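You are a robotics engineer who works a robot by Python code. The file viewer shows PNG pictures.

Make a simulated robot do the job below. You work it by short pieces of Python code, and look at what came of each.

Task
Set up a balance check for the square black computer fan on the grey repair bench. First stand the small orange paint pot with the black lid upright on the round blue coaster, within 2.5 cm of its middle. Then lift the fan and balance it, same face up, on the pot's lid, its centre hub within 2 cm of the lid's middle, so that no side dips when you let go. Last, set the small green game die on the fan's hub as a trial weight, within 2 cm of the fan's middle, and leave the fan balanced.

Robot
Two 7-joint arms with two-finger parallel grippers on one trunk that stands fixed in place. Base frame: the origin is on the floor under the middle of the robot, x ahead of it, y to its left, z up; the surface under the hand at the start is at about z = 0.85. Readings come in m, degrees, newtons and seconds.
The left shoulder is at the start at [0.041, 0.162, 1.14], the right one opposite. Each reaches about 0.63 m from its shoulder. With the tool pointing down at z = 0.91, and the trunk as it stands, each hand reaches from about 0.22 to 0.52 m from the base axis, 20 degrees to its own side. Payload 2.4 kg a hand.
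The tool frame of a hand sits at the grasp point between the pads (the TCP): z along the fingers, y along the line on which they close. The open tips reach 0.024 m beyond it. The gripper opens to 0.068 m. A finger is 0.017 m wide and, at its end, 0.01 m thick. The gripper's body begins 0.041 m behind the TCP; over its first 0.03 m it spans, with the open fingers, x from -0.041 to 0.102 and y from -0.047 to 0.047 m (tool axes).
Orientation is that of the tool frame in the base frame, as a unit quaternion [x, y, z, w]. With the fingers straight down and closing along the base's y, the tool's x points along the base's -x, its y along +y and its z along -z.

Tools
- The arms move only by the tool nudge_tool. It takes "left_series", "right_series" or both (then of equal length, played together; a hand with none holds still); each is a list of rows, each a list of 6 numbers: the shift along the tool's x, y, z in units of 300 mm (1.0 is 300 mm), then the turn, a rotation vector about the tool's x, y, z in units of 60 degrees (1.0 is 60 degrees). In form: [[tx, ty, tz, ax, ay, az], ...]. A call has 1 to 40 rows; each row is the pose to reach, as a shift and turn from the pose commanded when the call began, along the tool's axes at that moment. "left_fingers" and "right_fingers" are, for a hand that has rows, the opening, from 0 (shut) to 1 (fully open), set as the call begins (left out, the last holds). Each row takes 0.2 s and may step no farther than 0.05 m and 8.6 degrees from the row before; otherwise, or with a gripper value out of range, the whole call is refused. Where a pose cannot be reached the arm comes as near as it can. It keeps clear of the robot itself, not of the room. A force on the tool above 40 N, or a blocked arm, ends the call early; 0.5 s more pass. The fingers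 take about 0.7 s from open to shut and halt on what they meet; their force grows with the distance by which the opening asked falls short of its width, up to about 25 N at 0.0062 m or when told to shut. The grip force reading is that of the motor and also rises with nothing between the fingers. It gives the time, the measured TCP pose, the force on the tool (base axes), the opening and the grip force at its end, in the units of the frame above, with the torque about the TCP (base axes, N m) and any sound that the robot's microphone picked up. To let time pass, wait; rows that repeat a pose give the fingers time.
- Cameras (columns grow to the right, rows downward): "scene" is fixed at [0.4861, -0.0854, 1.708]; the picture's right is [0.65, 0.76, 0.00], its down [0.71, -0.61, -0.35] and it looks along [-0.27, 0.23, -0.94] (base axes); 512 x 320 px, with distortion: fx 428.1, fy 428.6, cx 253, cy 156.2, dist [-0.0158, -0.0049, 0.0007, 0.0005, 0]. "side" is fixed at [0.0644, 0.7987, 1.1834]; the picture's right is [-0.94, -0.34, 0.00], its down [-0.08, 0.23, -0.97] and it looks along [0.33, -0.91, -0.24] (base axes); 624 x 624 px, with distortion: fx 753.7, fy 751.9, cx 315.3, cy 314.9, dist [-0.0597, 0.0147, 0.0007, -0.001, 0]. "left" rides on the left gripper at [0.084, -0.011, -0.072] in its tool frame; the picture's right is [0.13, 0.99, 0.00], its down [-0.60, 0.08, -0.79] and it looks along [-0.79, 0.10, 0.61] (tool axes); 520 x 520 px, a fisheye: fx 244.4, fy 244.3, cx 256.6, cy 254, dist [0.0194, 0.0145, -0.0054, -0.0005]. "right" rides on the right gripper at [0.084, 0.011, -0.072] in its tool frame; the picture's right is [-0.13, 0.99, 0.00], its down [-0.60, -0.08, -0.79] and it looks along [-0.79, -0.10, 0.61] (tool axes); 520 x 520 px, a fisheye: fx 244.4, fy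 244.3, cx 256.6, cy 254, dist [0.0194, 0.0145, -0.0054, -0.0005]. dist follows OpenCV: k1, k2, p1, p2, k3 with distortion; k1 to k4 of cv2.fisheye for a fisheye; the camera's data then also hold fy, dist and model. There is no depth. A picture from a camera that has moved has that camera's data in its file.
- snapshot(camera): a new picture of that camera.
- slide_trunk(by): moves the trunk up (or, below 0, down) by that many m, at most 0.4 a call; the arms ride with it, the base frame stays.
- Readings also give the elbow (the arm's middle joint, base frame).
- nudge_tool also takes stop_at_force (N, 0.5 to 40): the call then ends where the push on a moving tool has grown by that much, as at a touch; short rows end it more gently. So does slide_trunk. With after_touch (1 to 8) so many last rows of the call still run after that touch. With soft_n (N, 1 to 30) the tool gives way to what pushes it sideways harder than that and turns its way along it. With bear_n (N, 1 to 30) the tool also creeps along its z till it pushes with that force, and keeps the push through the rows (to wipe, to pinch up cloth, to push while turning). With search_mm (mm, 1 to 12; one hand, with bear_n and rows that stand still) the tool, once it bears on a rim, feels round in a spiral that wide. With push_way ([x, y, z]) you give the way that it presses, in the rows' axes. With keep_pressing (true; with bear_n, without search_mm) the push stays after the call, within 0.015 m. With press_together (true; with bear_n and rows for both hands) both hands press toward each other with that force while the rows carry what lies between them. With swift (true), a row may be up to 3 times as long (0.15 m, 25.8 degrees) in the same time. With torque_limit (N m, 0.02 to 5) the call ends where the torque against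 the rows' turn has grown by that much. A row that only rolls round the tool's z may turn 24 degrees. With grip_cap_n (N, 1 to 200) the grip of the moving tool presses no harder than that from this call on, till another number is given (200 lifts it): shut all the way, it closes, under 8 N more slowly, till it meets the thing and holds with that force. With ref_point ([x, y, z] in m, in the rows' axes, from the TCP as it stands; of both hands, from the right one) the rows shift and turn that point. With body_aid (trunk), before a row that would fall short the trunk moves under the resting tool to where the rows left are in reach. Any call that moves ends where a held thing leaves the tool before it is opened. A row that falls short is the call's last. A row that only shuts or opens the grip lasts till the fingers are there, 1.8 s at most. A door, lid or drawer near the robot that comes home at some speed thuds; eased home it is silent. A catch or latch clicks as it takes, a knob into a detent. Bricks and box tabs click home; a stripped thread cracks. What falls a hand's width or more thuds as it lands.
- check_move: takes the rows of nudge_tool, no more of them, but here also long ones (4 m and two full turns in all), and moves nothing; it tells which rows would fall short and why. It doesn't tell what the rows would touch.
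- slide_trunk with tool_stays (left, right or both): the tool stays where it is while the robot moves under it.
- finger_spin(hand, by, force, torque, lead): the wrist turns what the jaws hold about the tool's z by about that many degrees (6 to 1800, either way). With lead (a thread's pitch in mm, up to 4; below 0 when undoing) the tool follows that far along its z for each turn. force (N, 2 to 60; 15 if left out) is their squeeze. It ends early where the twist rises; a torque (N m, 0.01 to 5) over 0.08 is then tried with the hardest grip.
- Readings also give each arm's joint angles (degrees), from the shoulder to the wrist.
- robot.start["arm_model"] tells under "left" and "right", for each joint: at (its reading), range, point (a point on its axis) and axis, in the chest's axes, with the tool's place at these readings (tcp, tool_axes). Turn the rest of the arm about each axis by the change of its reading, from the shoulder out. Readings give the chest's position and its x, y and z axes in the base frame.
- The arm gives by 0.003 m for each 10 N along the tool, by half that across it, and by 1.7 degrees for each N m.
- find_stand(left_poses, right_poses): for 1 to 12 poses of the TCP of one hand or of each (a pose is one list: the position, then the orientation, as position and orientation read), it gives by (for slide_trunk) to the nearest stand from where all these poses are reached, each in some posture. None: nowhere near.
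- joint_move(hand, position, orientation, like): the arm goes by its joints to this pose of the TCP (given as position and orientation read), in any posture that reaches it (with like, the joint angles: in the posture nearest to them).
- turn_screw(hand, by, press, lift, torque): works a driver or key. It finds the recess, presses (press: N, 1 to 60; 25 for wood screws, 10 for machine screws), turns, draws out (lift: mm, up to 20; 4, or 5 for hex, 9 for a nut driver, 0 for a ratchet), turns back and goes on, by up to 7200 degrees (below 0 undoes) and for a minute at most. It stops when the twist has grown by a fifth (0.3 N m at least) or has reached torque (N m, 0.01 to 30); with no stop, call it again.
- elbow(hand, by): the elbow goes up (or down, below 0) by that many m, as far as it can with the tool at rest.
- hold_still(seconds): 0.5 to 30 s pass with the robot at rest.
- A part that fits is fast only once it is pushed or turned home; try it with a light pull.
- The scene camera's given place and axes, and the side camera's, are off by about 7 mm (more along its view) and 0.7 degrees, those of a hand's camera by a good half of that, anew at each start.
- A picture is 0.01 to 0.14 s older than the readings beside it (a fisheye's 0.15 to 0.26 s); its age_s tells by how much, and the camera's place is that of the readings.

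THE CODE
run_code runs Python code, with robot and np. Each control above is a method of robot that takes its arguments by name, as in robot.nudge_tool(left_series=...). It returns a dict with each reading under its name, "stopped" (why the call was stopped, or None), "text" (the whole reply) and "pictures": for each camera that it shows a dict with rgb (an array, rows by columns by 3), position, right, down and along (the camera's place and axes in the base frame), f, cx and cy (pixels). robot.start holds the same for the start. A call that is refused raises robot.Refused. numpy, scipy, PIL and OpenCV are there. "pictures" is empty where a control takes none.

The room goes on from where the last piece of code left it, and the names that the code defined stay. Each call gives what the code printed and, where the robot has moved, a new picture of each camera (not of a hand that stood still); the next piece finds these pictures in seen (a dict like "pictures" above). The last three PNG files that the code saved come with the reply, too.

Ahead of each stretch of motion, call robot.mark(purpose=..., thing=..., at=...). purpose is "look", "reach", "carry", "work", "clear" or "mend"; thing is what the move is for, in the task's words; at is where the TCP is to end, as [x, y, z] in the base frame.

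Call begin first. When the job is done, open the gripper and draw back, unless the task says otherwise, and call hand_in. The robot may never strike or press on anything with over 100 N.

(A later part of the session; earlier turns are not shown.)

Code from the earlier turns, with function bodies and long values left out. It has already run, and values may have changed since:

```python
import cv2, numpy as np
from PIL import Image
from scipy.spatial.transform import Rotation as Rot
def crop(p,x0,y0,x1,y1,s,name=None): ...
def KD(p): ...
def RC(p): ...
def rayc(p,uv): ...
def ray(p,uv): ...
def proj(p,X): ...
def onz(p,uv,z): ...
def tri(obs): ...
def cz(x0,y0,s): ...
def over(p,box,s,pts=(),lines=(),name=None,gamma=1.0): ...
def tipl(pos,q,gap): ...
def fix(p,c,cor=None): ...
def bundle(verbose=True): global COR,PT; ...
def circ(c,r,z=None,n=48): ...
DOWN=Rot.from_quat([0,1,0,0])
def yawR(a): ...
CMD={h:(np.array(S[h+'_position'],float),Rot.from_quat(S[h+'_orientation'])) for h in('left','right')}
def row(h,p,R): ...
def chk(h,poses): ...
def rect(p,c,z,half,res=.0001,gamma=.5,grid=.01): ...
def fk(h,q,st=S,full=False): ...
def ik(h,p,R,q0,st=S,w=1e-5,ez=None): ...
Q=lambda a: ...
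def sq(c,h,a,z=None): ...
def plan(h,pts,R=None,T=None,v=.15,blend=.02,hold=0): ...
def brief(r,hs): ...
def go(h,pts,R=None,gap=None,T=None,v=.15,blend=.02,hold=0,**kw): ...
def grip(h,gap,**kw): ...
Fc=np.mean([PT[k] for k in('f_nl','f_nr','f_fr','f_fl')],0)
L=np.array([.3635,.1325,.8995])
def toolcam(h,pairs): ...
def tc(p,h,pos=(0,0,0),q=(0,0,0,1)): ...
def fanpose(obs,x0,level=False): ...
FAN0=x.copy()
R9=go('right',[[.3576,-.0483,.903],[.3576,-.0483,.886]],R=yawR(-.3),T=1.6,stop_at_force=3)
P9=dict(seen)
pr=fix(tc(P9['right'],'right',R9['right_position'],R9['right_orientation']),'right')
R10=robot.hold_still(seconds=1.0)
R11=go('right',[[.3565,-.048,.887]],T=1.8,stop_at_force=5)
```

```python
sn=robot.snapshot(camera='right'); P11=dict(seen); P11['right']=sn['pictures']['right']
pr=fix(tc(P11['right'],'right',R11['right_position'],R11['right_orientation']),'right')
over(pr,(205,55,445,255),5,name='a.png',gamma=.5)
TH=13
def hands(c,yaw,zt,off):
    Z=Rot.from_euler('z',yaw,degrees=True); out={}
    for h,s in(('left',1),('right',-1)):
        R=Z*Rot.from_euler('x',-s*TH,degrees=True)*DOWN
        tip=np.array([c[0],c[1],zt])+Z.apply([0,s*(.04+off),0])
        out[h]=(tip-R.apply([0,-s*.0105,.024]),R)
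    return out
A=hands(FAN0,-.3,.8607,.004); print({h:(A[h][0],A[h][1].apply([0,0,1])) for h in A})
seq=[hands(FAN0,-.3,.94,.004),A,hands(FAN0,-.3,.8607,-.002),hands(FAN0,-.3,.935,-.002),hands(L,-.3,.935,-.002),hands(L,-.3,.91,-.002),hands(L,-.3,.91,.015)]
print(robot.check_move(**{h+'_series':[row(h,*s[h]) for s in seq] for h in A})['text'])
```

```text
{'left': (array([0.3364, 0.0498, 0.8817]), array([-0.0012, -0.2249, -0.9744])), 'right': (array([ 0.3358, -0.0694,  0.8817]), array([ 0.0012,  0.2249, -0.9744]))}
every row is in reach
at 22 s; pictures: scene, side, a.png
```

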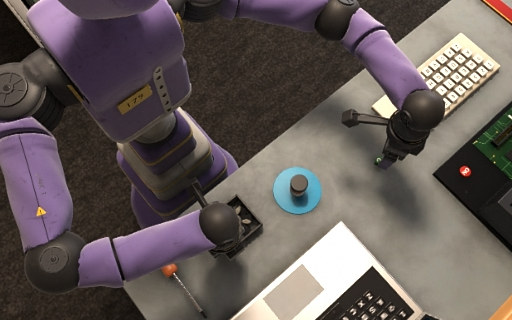

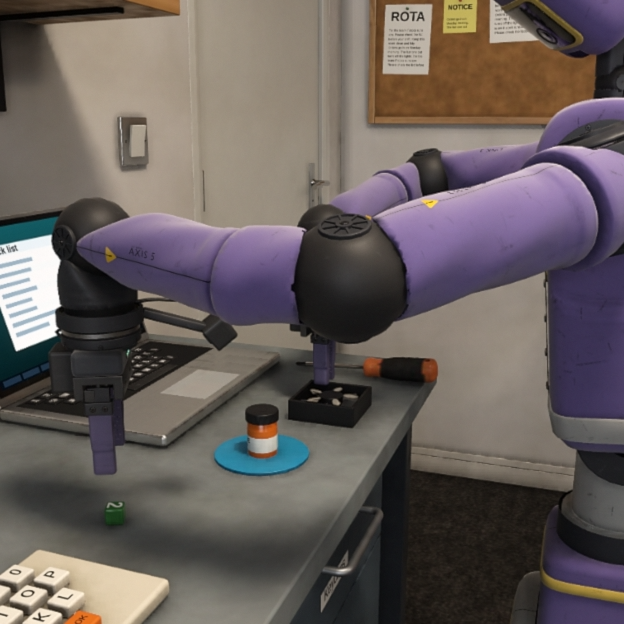

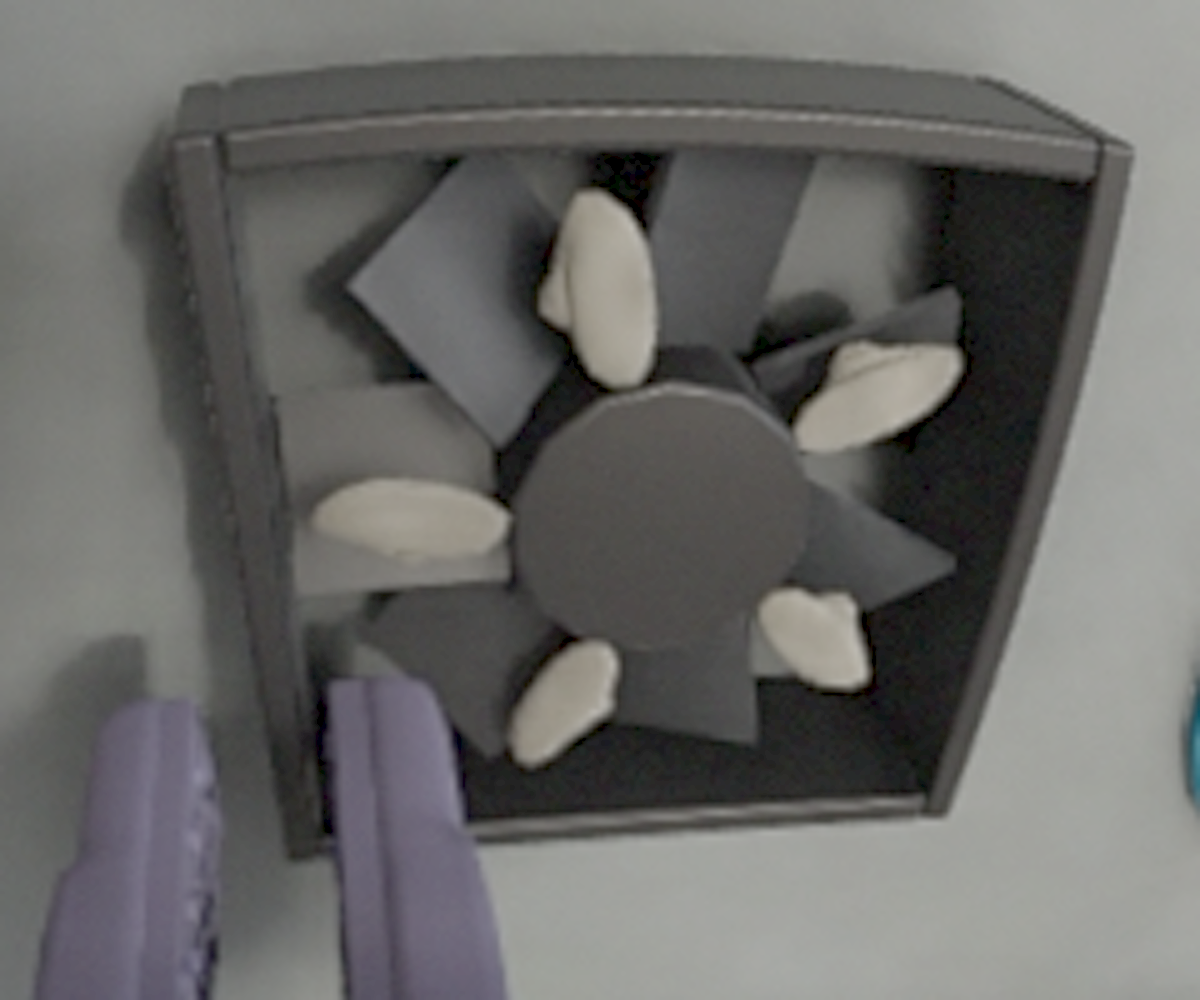

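```python
z11=cz(205,55,5)
fc={'f_nr':z11(171,137),'f_nl':z11(1135,146),'f_fl':z11(946,817),'f_fr':z11(289,860),'hub':z11(661,520)}
FAN1=fanpose([(pr,fc)],Fc,True)
def go2(spec,T,gaps=None,dry=False,hold=0,**kw):
    pl={h:plan(h,s[0],s[1],T,blend=s[2] if len(s)>2 else .02,hold=hold) for h,s in spec.items()}
    n=max(map(len,pl.values())); a={}
    for h in pl:
        pl[h]+= [pl[h][-1]]*(n-len(pl[h])); a[h+'_series']=[[float(x) for x in row(h,p,q)] for p,q in pl[h]]
    c=robot.check_move(**a)['text']
    if dry: print(c); return pl
    if 'every row is in reach' not in c: raise RuntimeError(c)
    for h,gp in (gaps or {}).items(): a[h+'_fingers']=float(gp/.068)
    r=robot.nudge_tool(**a,**kw)
    for h in pl: CMD[h]=pl[h][-1] if not(r['stopped'] or 'bear_n' in kw) else (np.array(r[h+'_position'],float),pl[h][-1][1])
    brief(r,list(pl)); return r
yw=np.degrees(FAN1[5])
A=hands(FAN1,yw,.8607,.006); up=np.array([0,0,1.])
spec={'left':([[.40,.21,.965],A['left'][0]+.085*up,A['left'][0]],A['left'][1],.035),
      'right':([CMD['right'][0]+.014*up,A['right'][0]+.031*up,A['right'][0]],A['right'][1],.008)}
pl=go2(spec,3.2,dry=True)
for (p,R),(p2,R2_) in zip(pl['left'],pl['right']): print(p+R.apply([0,-.0105,.024]),p2+R2_.apply([0,.0105,.024]))
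```

```text
fan [ 0.334  -0.0093  0.8729] [ 0.0073  0.0065 -0.4528] res 0.5
every row is in reach
[0.4341 0.2902 0.912 ] [ 0.3559 -0.0386  0.8756]
[0.4311 0.2811 0.9149] [ 0.3559 -0.0385  0.8777]
[0.4262 0.2663 0.9197] [ 0.3559 -0.0382  0.881 ]
[0.4196 0.2464 0.9262] [ 0.3555 -0.0383  0.8855]
[0.4115 0.2222 0.9338] [ 0.3527 -0.0406  0.889 ]
[0.4013 0.1942 0.9399] [ 0.3483 -0.0444  0.8896]
[0.389  0.1637 0.9424] [ 0.3436 -0.0485  0.8899]
[0.3757 0.1321 0.9431] [ 0.3387 -0.0528  0.8901]
[0.3623 0.1005 0.9437] [ 0.3345 -0.0564  0.8874]
[0.3495 0.0702 0.9443] [ 0.3337 -0.0568  0.8813]
[0.3386 0.0447 0.9347] [ 0.3337 -0.0564  0.8755]
[0.3353 0.0374 0.9105] [ 0.3337 -0.056   0.8705]
[0.3349 0.0371 0.8894] [ 0.3337 -0.0557  0.8663]
[0.3346 0.0369 0.8737] [ 0.3337 -0.0555  0.8632]
[0.3345 0.0368 0.864 ] [ 0.3337 -0.0553  0.8613]
[0.3344 0.0367 0.8607] [ 0.3337 -0.0553  0.8607]
at 22 s; pictures: scene, side
```

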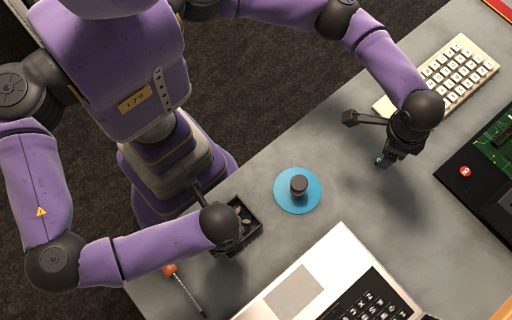

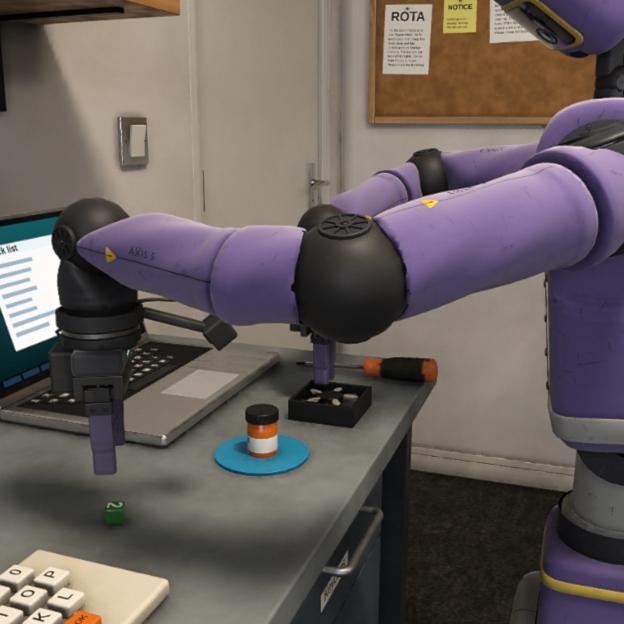

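```python
robot.mark(purpose='reach',thing='square black computer fan',at=[float(v) for v in A['right'][0]])
spec={'left':([[.40,.21,.965],A['left'][0]+.085*up,A['left'][0]+.026*up],A['left'][1],.035),
      'right':([CMD['right'][0]+.016*up,A['right'][0]+.026*up],A['right'][1],.008)}
R12=go2(spec,2.8,gaps={'left':0,'right':0})
```

```text
t 26.2 stopped None
left ('position', [0.3353, 0.0529, 0.9065]) ('orientation', [0.005, 0.993, -0.114, 0.0]) ('wrist_force', [0.1, -0.1, -1.1]) ('moment', [-0.01, -0.03, 0.01]) ('finger_gap', 0.0) ('grip_force', 0.1) ('joint angles', [61.6, 35.4, -65.7, 110.6, 70.8, -89.8, 66.8])
right ('position', [0.3342, -0.0693, 0.9059]) ('orientation', [0.004, 0.994, 0.111, -0.002]) ('wrist_force', [0.4, -0.4, 0.5]) ('moment', [0.02, 0.01, 0.01]) ('finger_gap', 0.0) ('grip_force', 19.4) ('joint angles', [87.3, 41.9, -97.4, 111.6, -95.7, 68.5, -109.8])
  > left joints allow a turn about the tool's z of: [240.0, -120.0]
  > right joints allow a turn about the tool's z of: [280.0, -60.0]
at 26 s; pictures: scene, right, left, side
```

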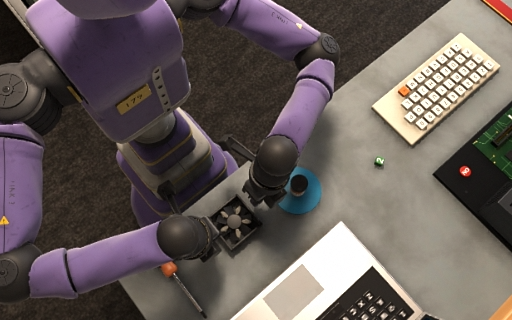

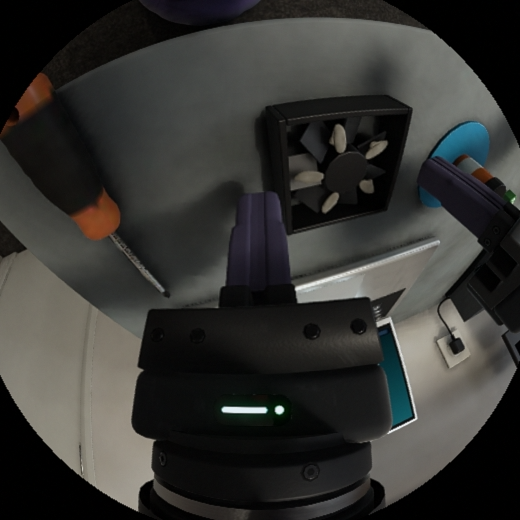

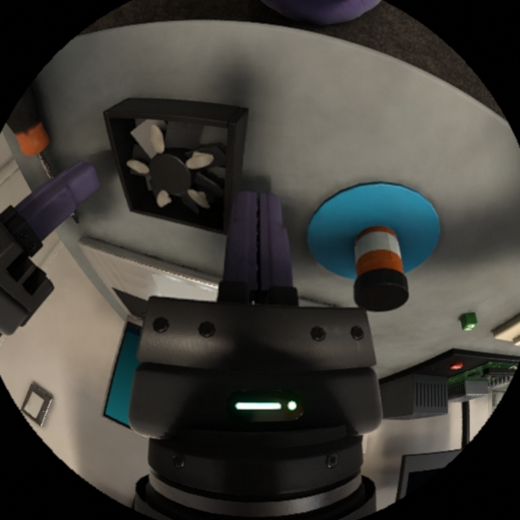

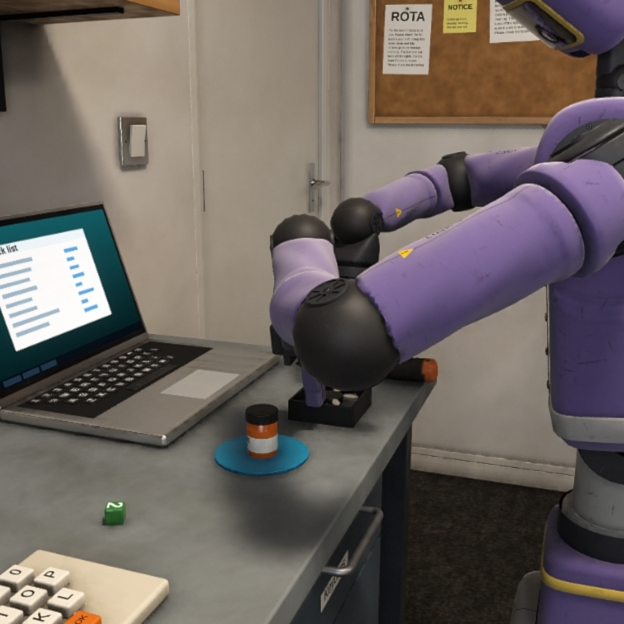

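```python
P12=dict(seen)
def hc(P,r,h): return fix(tc(P[h],h,r[h+'_position'],r[h+'_orientation']),h)
pr=hc(P12,R12,'right'); pl_=hc(P12,R12,'left')
TT=tipl(R12['right_position'],R12['right_orientation'],.001)+tipl(R12['left_position'],R12['left_orientation'],.001)
over(pr,(225,80,475,250),5,lines=[sq(FAN1[:3],.04,yw)]+TT,name='a.png',gamma=.5)
over(pl_,(55,85,305,255),5,lines=[sq(FAN1[:3],.04,yw)]+TT,name='b.png',gamma=.5)
a=over(pl_,(300,175,450,325),5,lines=[circ(L,.017),circ(PT['coaster'],.05)],gamma=.5)
b=over(fix(P12['scene'],'scene'),(180,130,330,280),5,lines=[sq(FAN1[:3],.04,yw),circ(L,.017)]+TT,gamma=.6)
Image.fromarray(np.hstack([a,b])).save('c.png')
print(CMD['left'][0],CMD['right'][0])
```

```text
[0.3345 0.0523 0.9077] [ 0.3336 -0.0709  0.9077]
at 26 s; pictures: a.png, b.png, c.png
```

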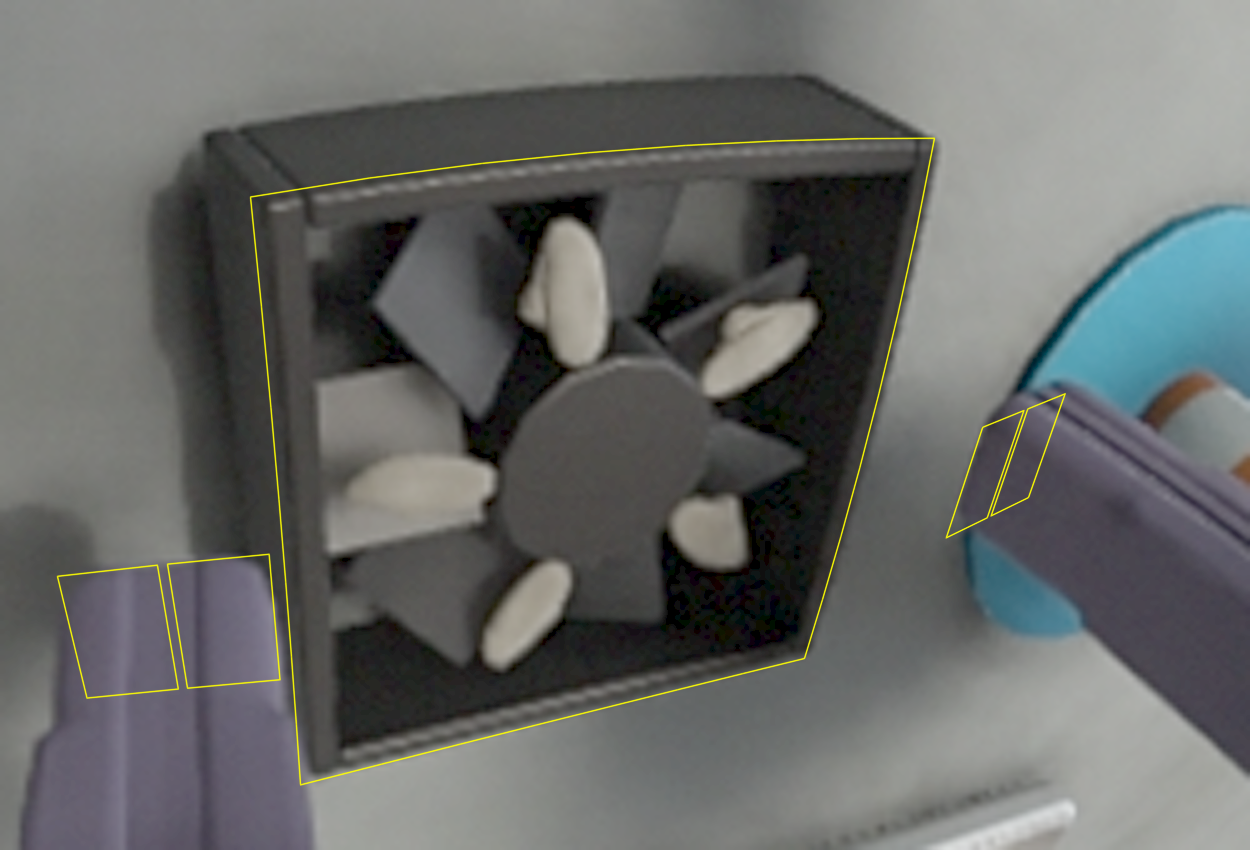

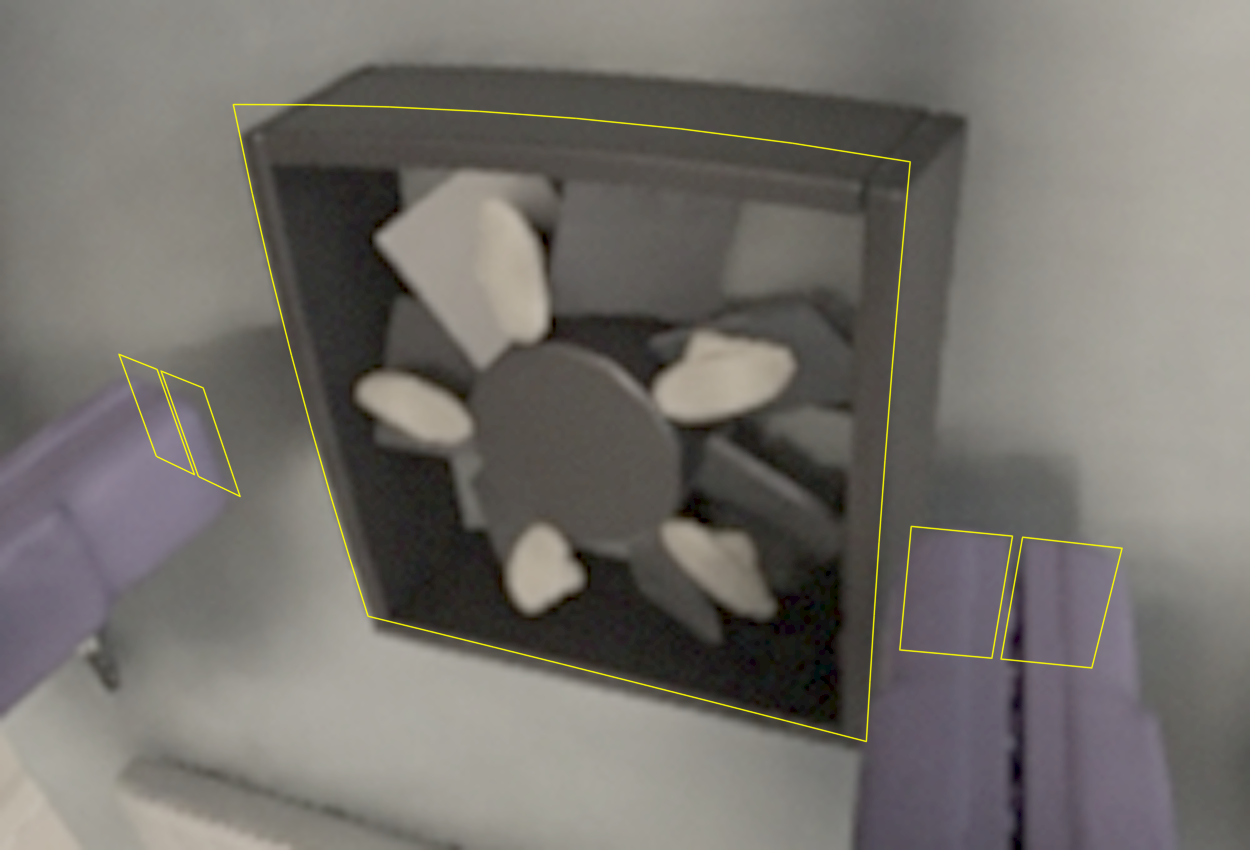

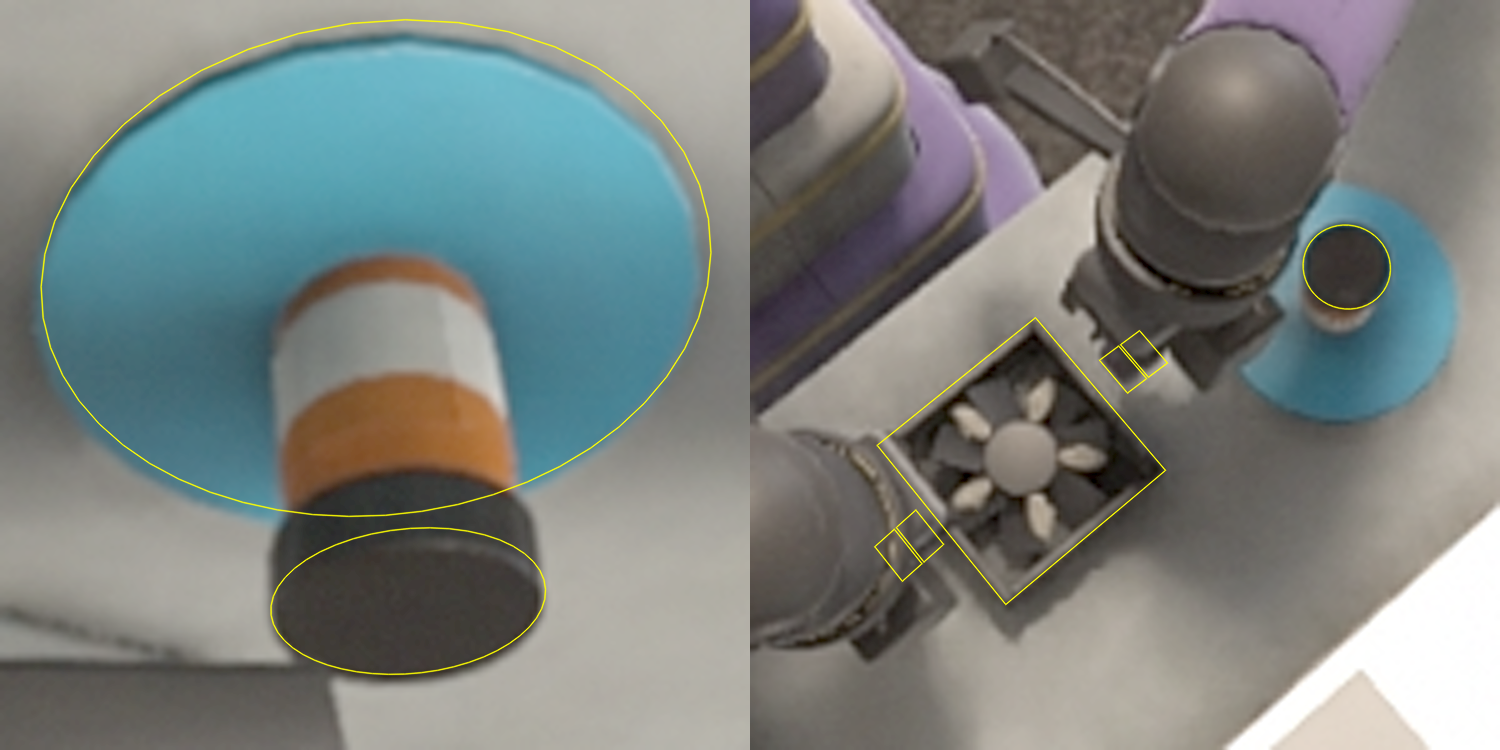

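```python
FAN2=np.array([.3350,-.0093,.873])
B=hands(FAN2,yw,.8607,.003)
R13=go2({h:([B[h][0]],B[h][1]) for h in B},1.0)
def refpt():
    mid=np.mean([CMD[h][0]+CMD[h][1].apply([0,-s*.0105,.024]) for h,s in(('left',1),('right',-1))],0)
    return [float(v) for v in CMD['right'][1].inv().apply(mid-CMD['right'][0])]
if not R13['stopped'] and max(np.linalg.norm(R13[h+'_wrist_force']) for h in B)<3:
    R14=go2({h:([CMD[h][0]],CMD[h][1]) for h in B},1.4,bear_n=7,press_together=True,ref_point=refpt())
```

```text
t 27.6 stopped None
left ('position', [0.3355, 0.0488, 0.881]) ('orientation', [0.005, 0.993, -0.114, 0.0]) ('wrist_force', [-0.3, 0.6, 0.1]) ('moment', [0.02, 0.02, 0.06]) ('finger_gap', 0.0) ('grip_force', 0.2) ('joint angles', [58.7, 34.4, -67.6, 107.8, 67.3, -86.5, 65.0])
right ('position', [0.3362, -0.0672, 0.8809]) ('orientation', [0.004, 0.994, 0.111, -0.002]) ('wrist_force', [1.1, 0.4, -0.2]) ('moment', [-0.01, 0.0, 0.0]) ('finger_gap', 0.0) ('grip_force', 19.7) ('joint angles', [83.8, 40.2, -99.0, 108.6, -99.0, 65.6, -110.4])
  > left joints allow a turn about the tool's z of: [240.0, -130.0]
  > right joints allow a turn about the tool's z of: [290.0, -60.0]
t 29.2 stopped None
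left ('position', [0.3344, 0.0447, 0.8805]) ('orientation', [0.004, 0.994, -0.111, 0.001]) ('wrist_force', [-0.2, 7.1, 2.1]) ('moment', [0.11, -0.03, 0.03]) ('finger_gap', 0.0) ('grip_force', 0.0) ('joint angles', [59.0, 33.4, -67.9, 107.4, 66.9, -86.9, 65.7])
right ('position', [0.3366, -0.0625, 0.8814]) ('orientation', [0.006, 0.994, 0.108, 0.0]) ('wrist_force', [-0.5, -7.7, 2.4]) ('moment', [-0.1, -0.03, 0.04]) ('finger_gap', 0.0) ('grip_force', 19.8) ('joint angles', [83.9, 39.1, -99.0, 108.4, -99.3, 66.0, -109.3])
  > left joints allow a turn about the tool's z of: [240.0, -130.0]
  > right joints allow a turn about the tool's z of: [290.0, -60.0]
at 29 s; pictures: scene, right, left, side
```

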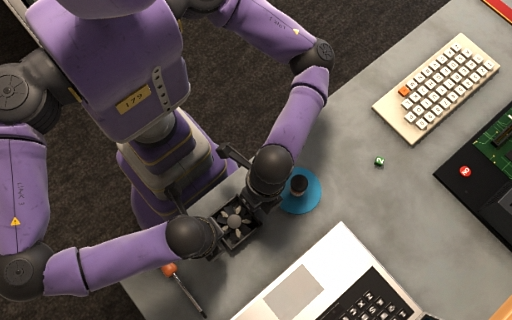

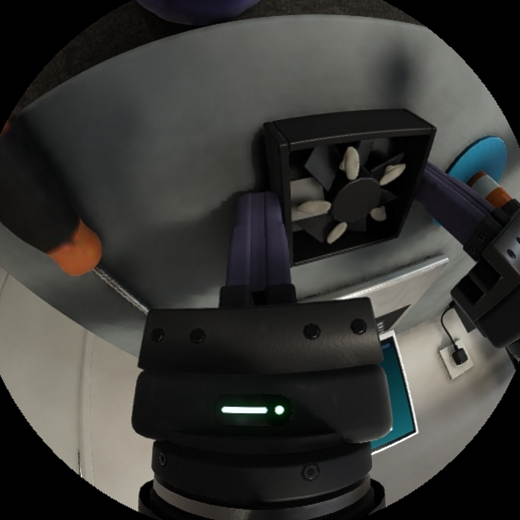

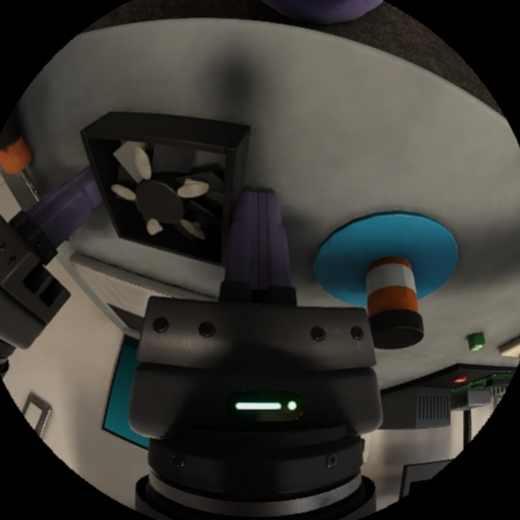

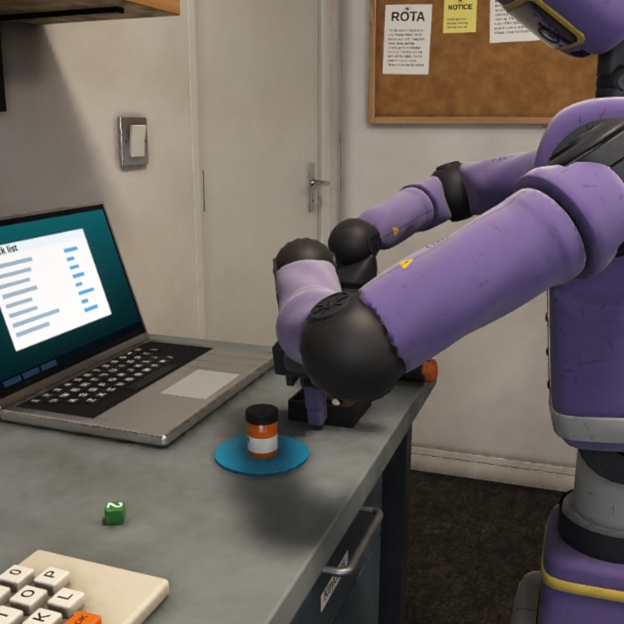

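```python
P14=dict(seen)
d=np.array([L[0]-FAN2[0],L[1]-FAN2[1],.051])
robot.mark(purpose='carry',thing="square black computer fan onto the pot's lid",at=[float(v) for v in CMD['right'][0]+d])
def carry(ds,T,blend=.02,**kw):
    return go2({h:([CMD[h][0]+np.array(x) for x in ds],CMD[h][1],blend) for h in('left','right')},T,bear_n=7,press_together=True,ref_point=refpt(),**kw)
R15=carry([[0,0,.035]],1.4)
```

```text
t 31.0 stopped None
left ('position', [0.335, 0.0453, 0.9165]) ('orientation', [0.004, 0.994, -0.11, 0.0]) ('wrist_force', [-1.0, 6.5, -1.1]) ('moment', [0.11, 0.02, 0.0]) ('finger_gap', 0.0) ('grip_force', 0.0) ('joint angles', [62.8, 33.4, -65.1, 110.2, 71.2, -92.0, 68.2])
right ('position', [0.3351, -0.063, 0.9173]) ('orientation', [0.005, 0.994, 0.107, 0.0]) ('wrist_force', [0.3, -6.6, -0.2]) ('moment', [-0.12, 0.01, 0.01]) ('finger_gap', 0.0) ('grip_force', 19.5) ('joint angles', [88.1, 40.4, -96.1, 111.5, -94.9, 70.4, -108.5])
  > left joints allow a turn about the tool's z of: [240.0, -110.0]
  > right joints allow a turn about the tool's z of: [280.0, -60.0]
at 31 s; pictures: scene, right, left, side
```

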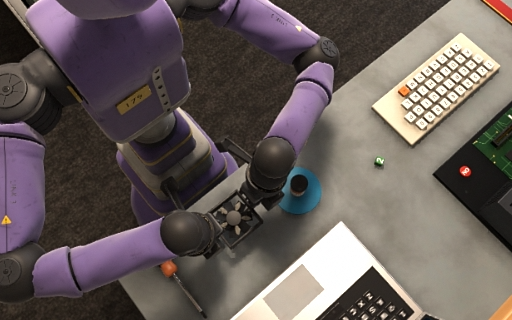

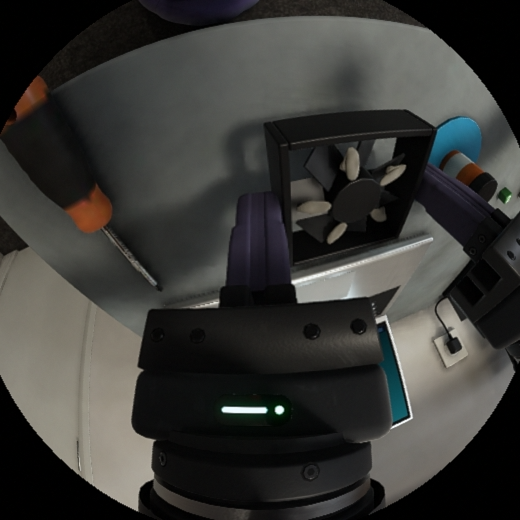

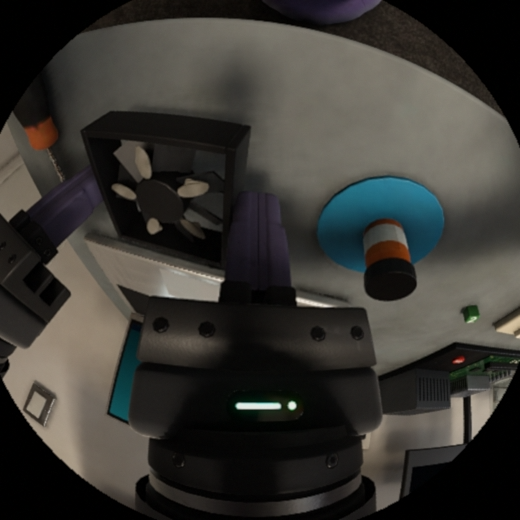

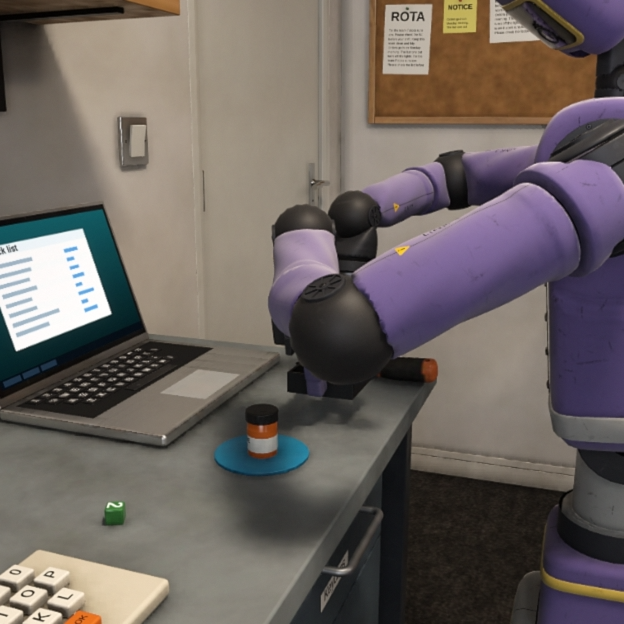

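```python
P15=dict(seen)
dx,dy=.3637-.3353,.1325+.0089
R16=carry([[0,0,.036],[dx,dy,.036],[dx,dy,.026]],3.6,blend=.025)
```

```text
t 35.0 stopped None
left ('position', [0.3624, 0.1772, 0.9416]) ('orientation', [0.005, 0.993, -0.114, 0.0]) ('wrist_force', [-0.2, 0.1, 0.3]) ('moment', [0.0, 0.02, 0.0]) ('finger_gap', 0.0) ('grip_force', 0.1) ('joint angles', [62.1, 54.0, -54.6, 104.6, 83.0, -92.7, 43.7])
right ('position', [0.3642, 0.0899, 0.9416]) ('orientation', [0.003, 0.994, 0.112, 0.0]) ('wrist_force', [0.5, 0.3, -0.2]) ('moment', [-0.03, 0.02, 0.01]) ('finger_gap', 0.0) ('grip_force', 19.5) ('joint angles', [90.3, 4.8, -92.3, 80.9, -91.3, 74.0, -103.8])
  > left joints allow a turn about the tool's z of: [210.0, -130.0]
  > right joints allow a turn about the tool's z of: [280.0, -60.0]
at 35 s; pictures: scene, right, left, side
```

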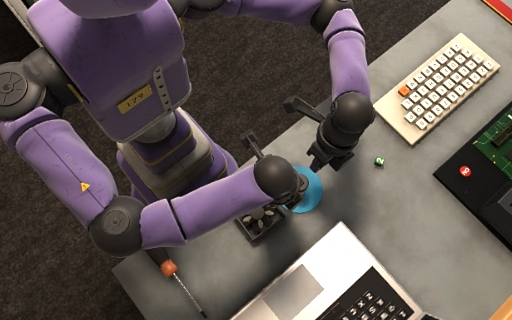

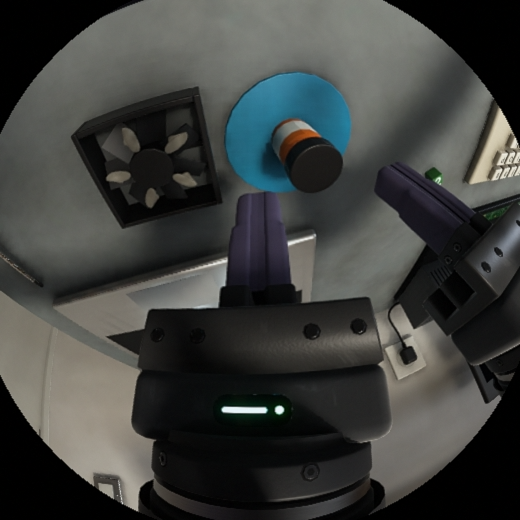

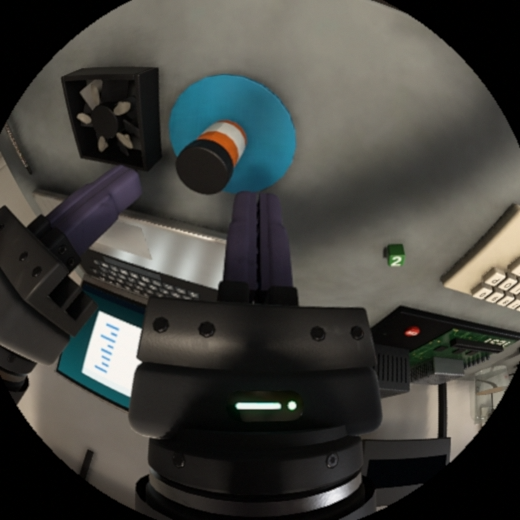

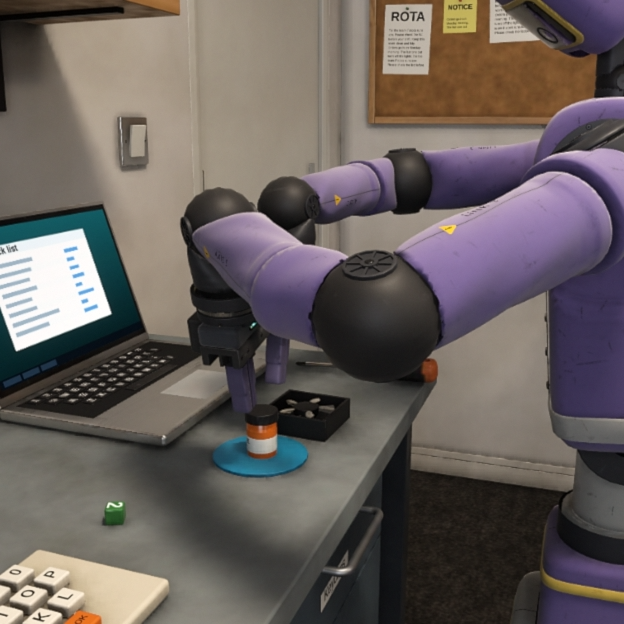

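```python
P16=dict(seen); print(R16['text'])
pr=hc(P16,R16,'right'); pl_=hc(P16,R16,'left')
over(pr,(60,60,360,240),4.5,lines=[circ(L,.017),circ(PT['coaster'],.05)],name='a.png',gamma=.5)
over(pl_,(50,55,310,205),5,lines=[circ(L,.017),circ(PT['coaster'],.05)],name='b.png',gamma=.5)
over(fix(P16['side'],'side'),(180,300,370,490),6,lines=[circ(L,.017),circ(PT['coaster'],.05)],name='c.png',gamma=.55)
```

```text
time: 35.0
left_position: [0.3624, 0.1772, 0.9416]
left_orientation: [0.005, 0.993, -0.114, 0.0]
left_wrist_force: [-0.2, 0.1, 0.3]
left_moment: [0.0, 0.02, 0.0]
left_finger_gap: 0.0
left_grip_force: 0.1
left_joint angles: [62.1, 54.0, -54.6, 104.6, 83.0, -92.7, 43.7]
left_elbow: [0.1813, 0.345, 1.0702]
right_position: [0.3642, 0.0899, 0.9416]
right_orientation: [0.003, 0.994, 0.112, 0.0]
right_wrist_force: [0.5, 0.3, -0.2]
right_moment: [-0.03, 0.02, 0.01]
right_finger_gap: 0.0
right_grip_force: 19.5
right_joint angles: [90.3, 4.8, -92.3, 80.9, -91.3, 74.0, -103.8]
right_elbow: [0.2811, -0.1565, 1.1198]
left joints allow a turn about the tool's z of: [210.0, -130.0]
right joints allow a turn about the tool's z of: [280.0, -60.0]
trunk travel left (down, up): [-0.354, 0.495]
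chest position: [0.0277, 0.0022, 1.1417]
chest axes: [[0.996, -0.0001, -0.0892], [0.0, 1.0, -0.0018], [0.0892, 0.0018, 0.996]]
at 35 s; pictures: a.png, b.png, c.png
```

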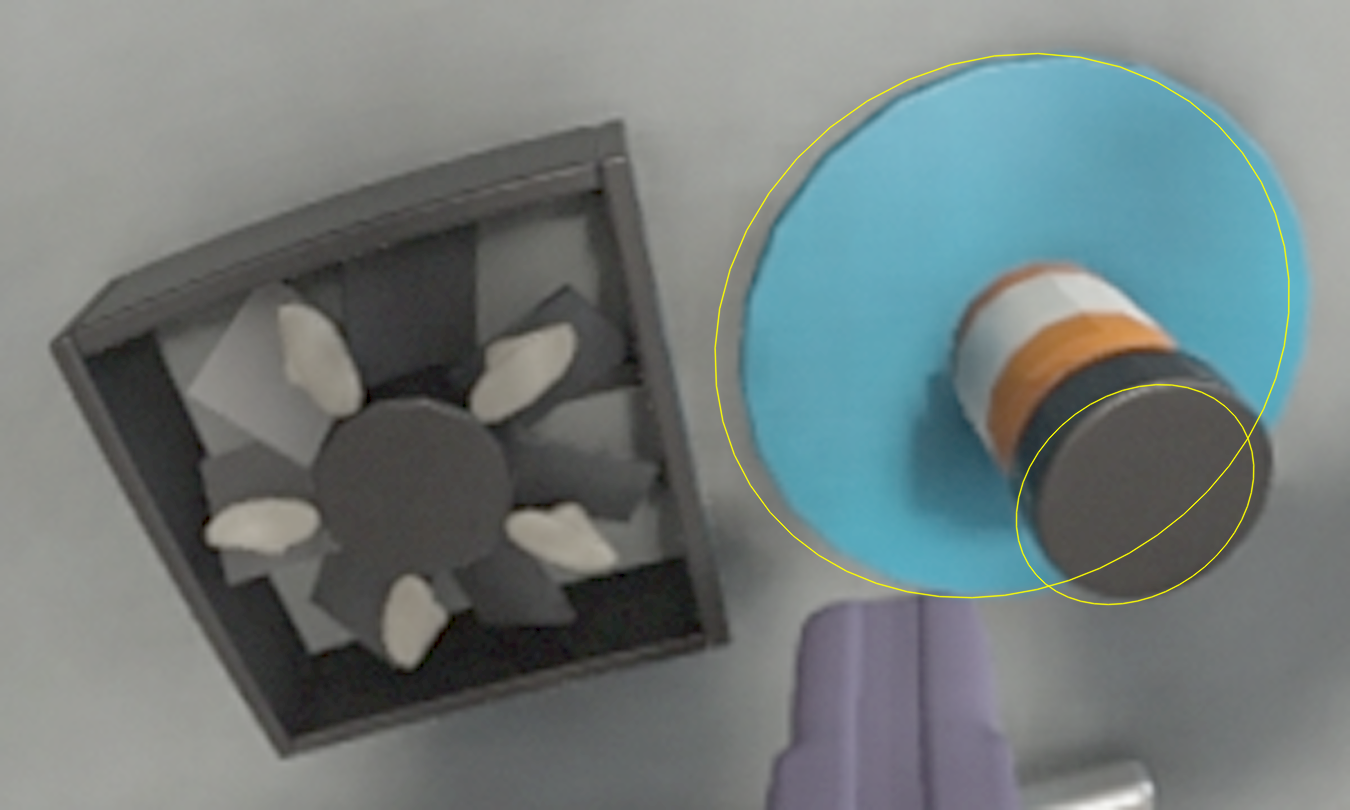

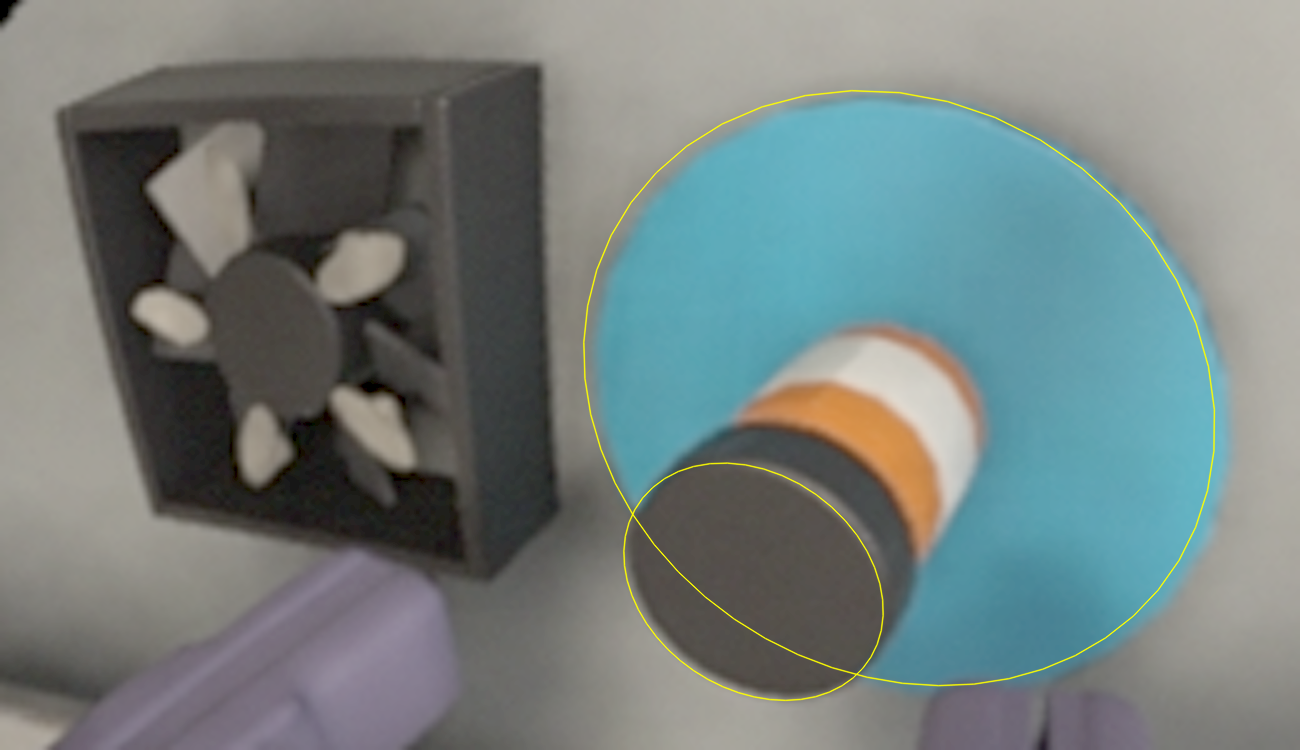

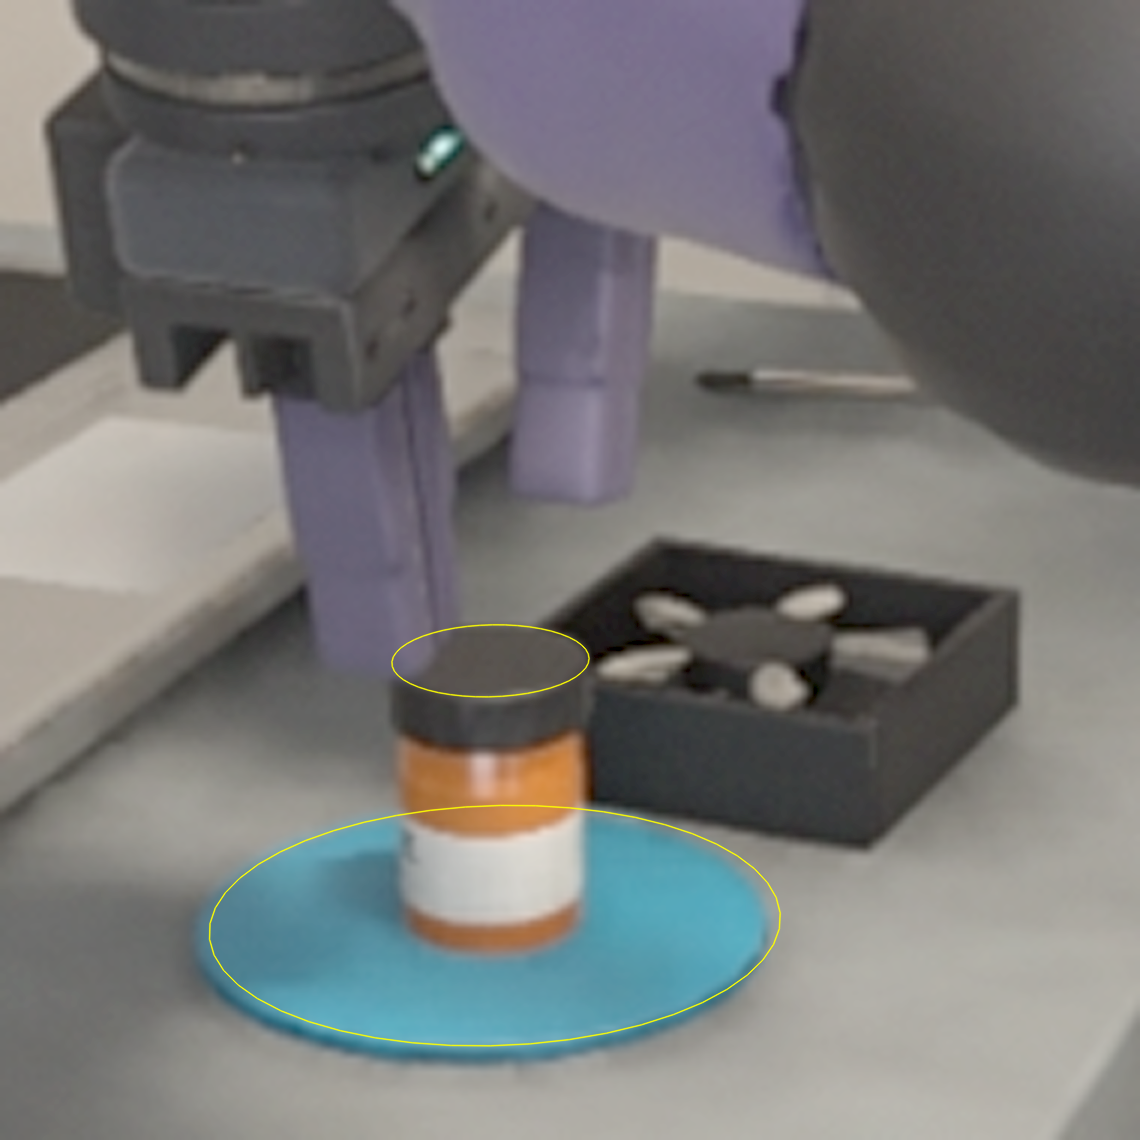

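```python
za=cz(60,60,4.5);zb=cz(50,55,5);zc=cz(180,300,6); ps=fix(P16['side'],'side')
oa={'f_nr':za(50,344),'f_nl':za(627,153),'f_fl':za(732,642),'f_fr':za(282,759),'hub':za(412,490)}
ob={'f_nr':zb(57,111),'f_nl':zb(446,100),'f_fl':zb(490,582),'f_fr':zb(153,514),'hub':zb(272,338)}
oc={'f_nr':zc(1019,591),'f_nl':zc(873,728),'f_fr':zc(657,537),'hub':zc(757,635)}
for o_ in([(pr,oa)],[(pl_,ob)],[(pr,oa),(pl_,ob),(ps,oc)]): FAN3=fanpose(o_,[.355,.03,.873],True)
print(tri([(pr,za(1153,489)),(pl_,zb(757,578)),(ps,zc(490,662))]))
print(tri([(pr,za(1030,326)),(pl_,zb(907,395)),(ps,zc(483,925))]))
```

```text
fan [0.3504 0.037  0.8713] [-0.0035  0.0043 -3.2351] res 0.33
fan [0.3505 0.0343 0.871 ] [-0.0036 -0.0052 -3.3807] res 0.59
fan [0.3497 0.037  0.8728] [ 0.0322  0.0207 -3.2666] res 1.57
(array([0.3621, 0.1342, 0.8998]), [np.float64(0.3), np.float64(0.7), np.float64(0.6)])
(array([0.3612, 0.1357, 0.8494]), [np.float64(1.8), np.float64(1.8), np.float64(3.4)])
at 35 s; pictures: none, as the robot has not moved
```

```python
FAN3c=np.array([.3503,.0363,.873]); yw=-3.3; L=np.array([.3626,.1340,.8998])
A=hands(FAN3c,yw,.8607,.004)
robot.mark(purpose='mend',thing='square black computer fan',at=[float(v) for v in A['right'][0]])
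R17=go2({h:([A[h][0]+.068*up,A[h][0]+.021*up],A[h][1],.012) for h in A},2.4)
P17={h:R17['pictures'][h] for h in R17['pictures']}; print(P17.keys(),CMD['left'][0],CMD['right'][0])
```

```text
t 37.7 stopped None
left ('position', [0.3552, 0.0962, 0.9045]) ('orientation', [0.028, 0.993, -0.113, -0.006]) ('wrist_force', [-0.2, -0.1, 0.1]) ('moment', [-0.03, -0.01, 0.01]) ('finger_gap', 0.0) ('grip_force', 0.0) ('joint angles', [59.8, 40.4, -60.9, 105.1, 73.6, -90.3, 53.1])
right ('position', [0.346, -0.0225, 0.9027]) ('orientation', [0.027, 0.993, 0.114, 0.003]) ('wrist_force', [-0.2, -0.6, -0.4]) ('moment', [0.02, 0.02, 0.03]) ('finger_gap', 0.0) ('grip_force', 19.7) ('joint angles', [85.3, 31.3, -95.3, 104.5, -97.8, 69.5, -103.3])
  > left joints allow a turn about the tool's z of: [220.0, -130.0]
  > right joints allow a turn about the tool's z of: [280.0, -60.0]
dict_keys([]) [0.3537 0.0958 0.9027] [ 0.3469 -0.0232  0.9027]
at 38 s; pictures: scene, right, left, side
```

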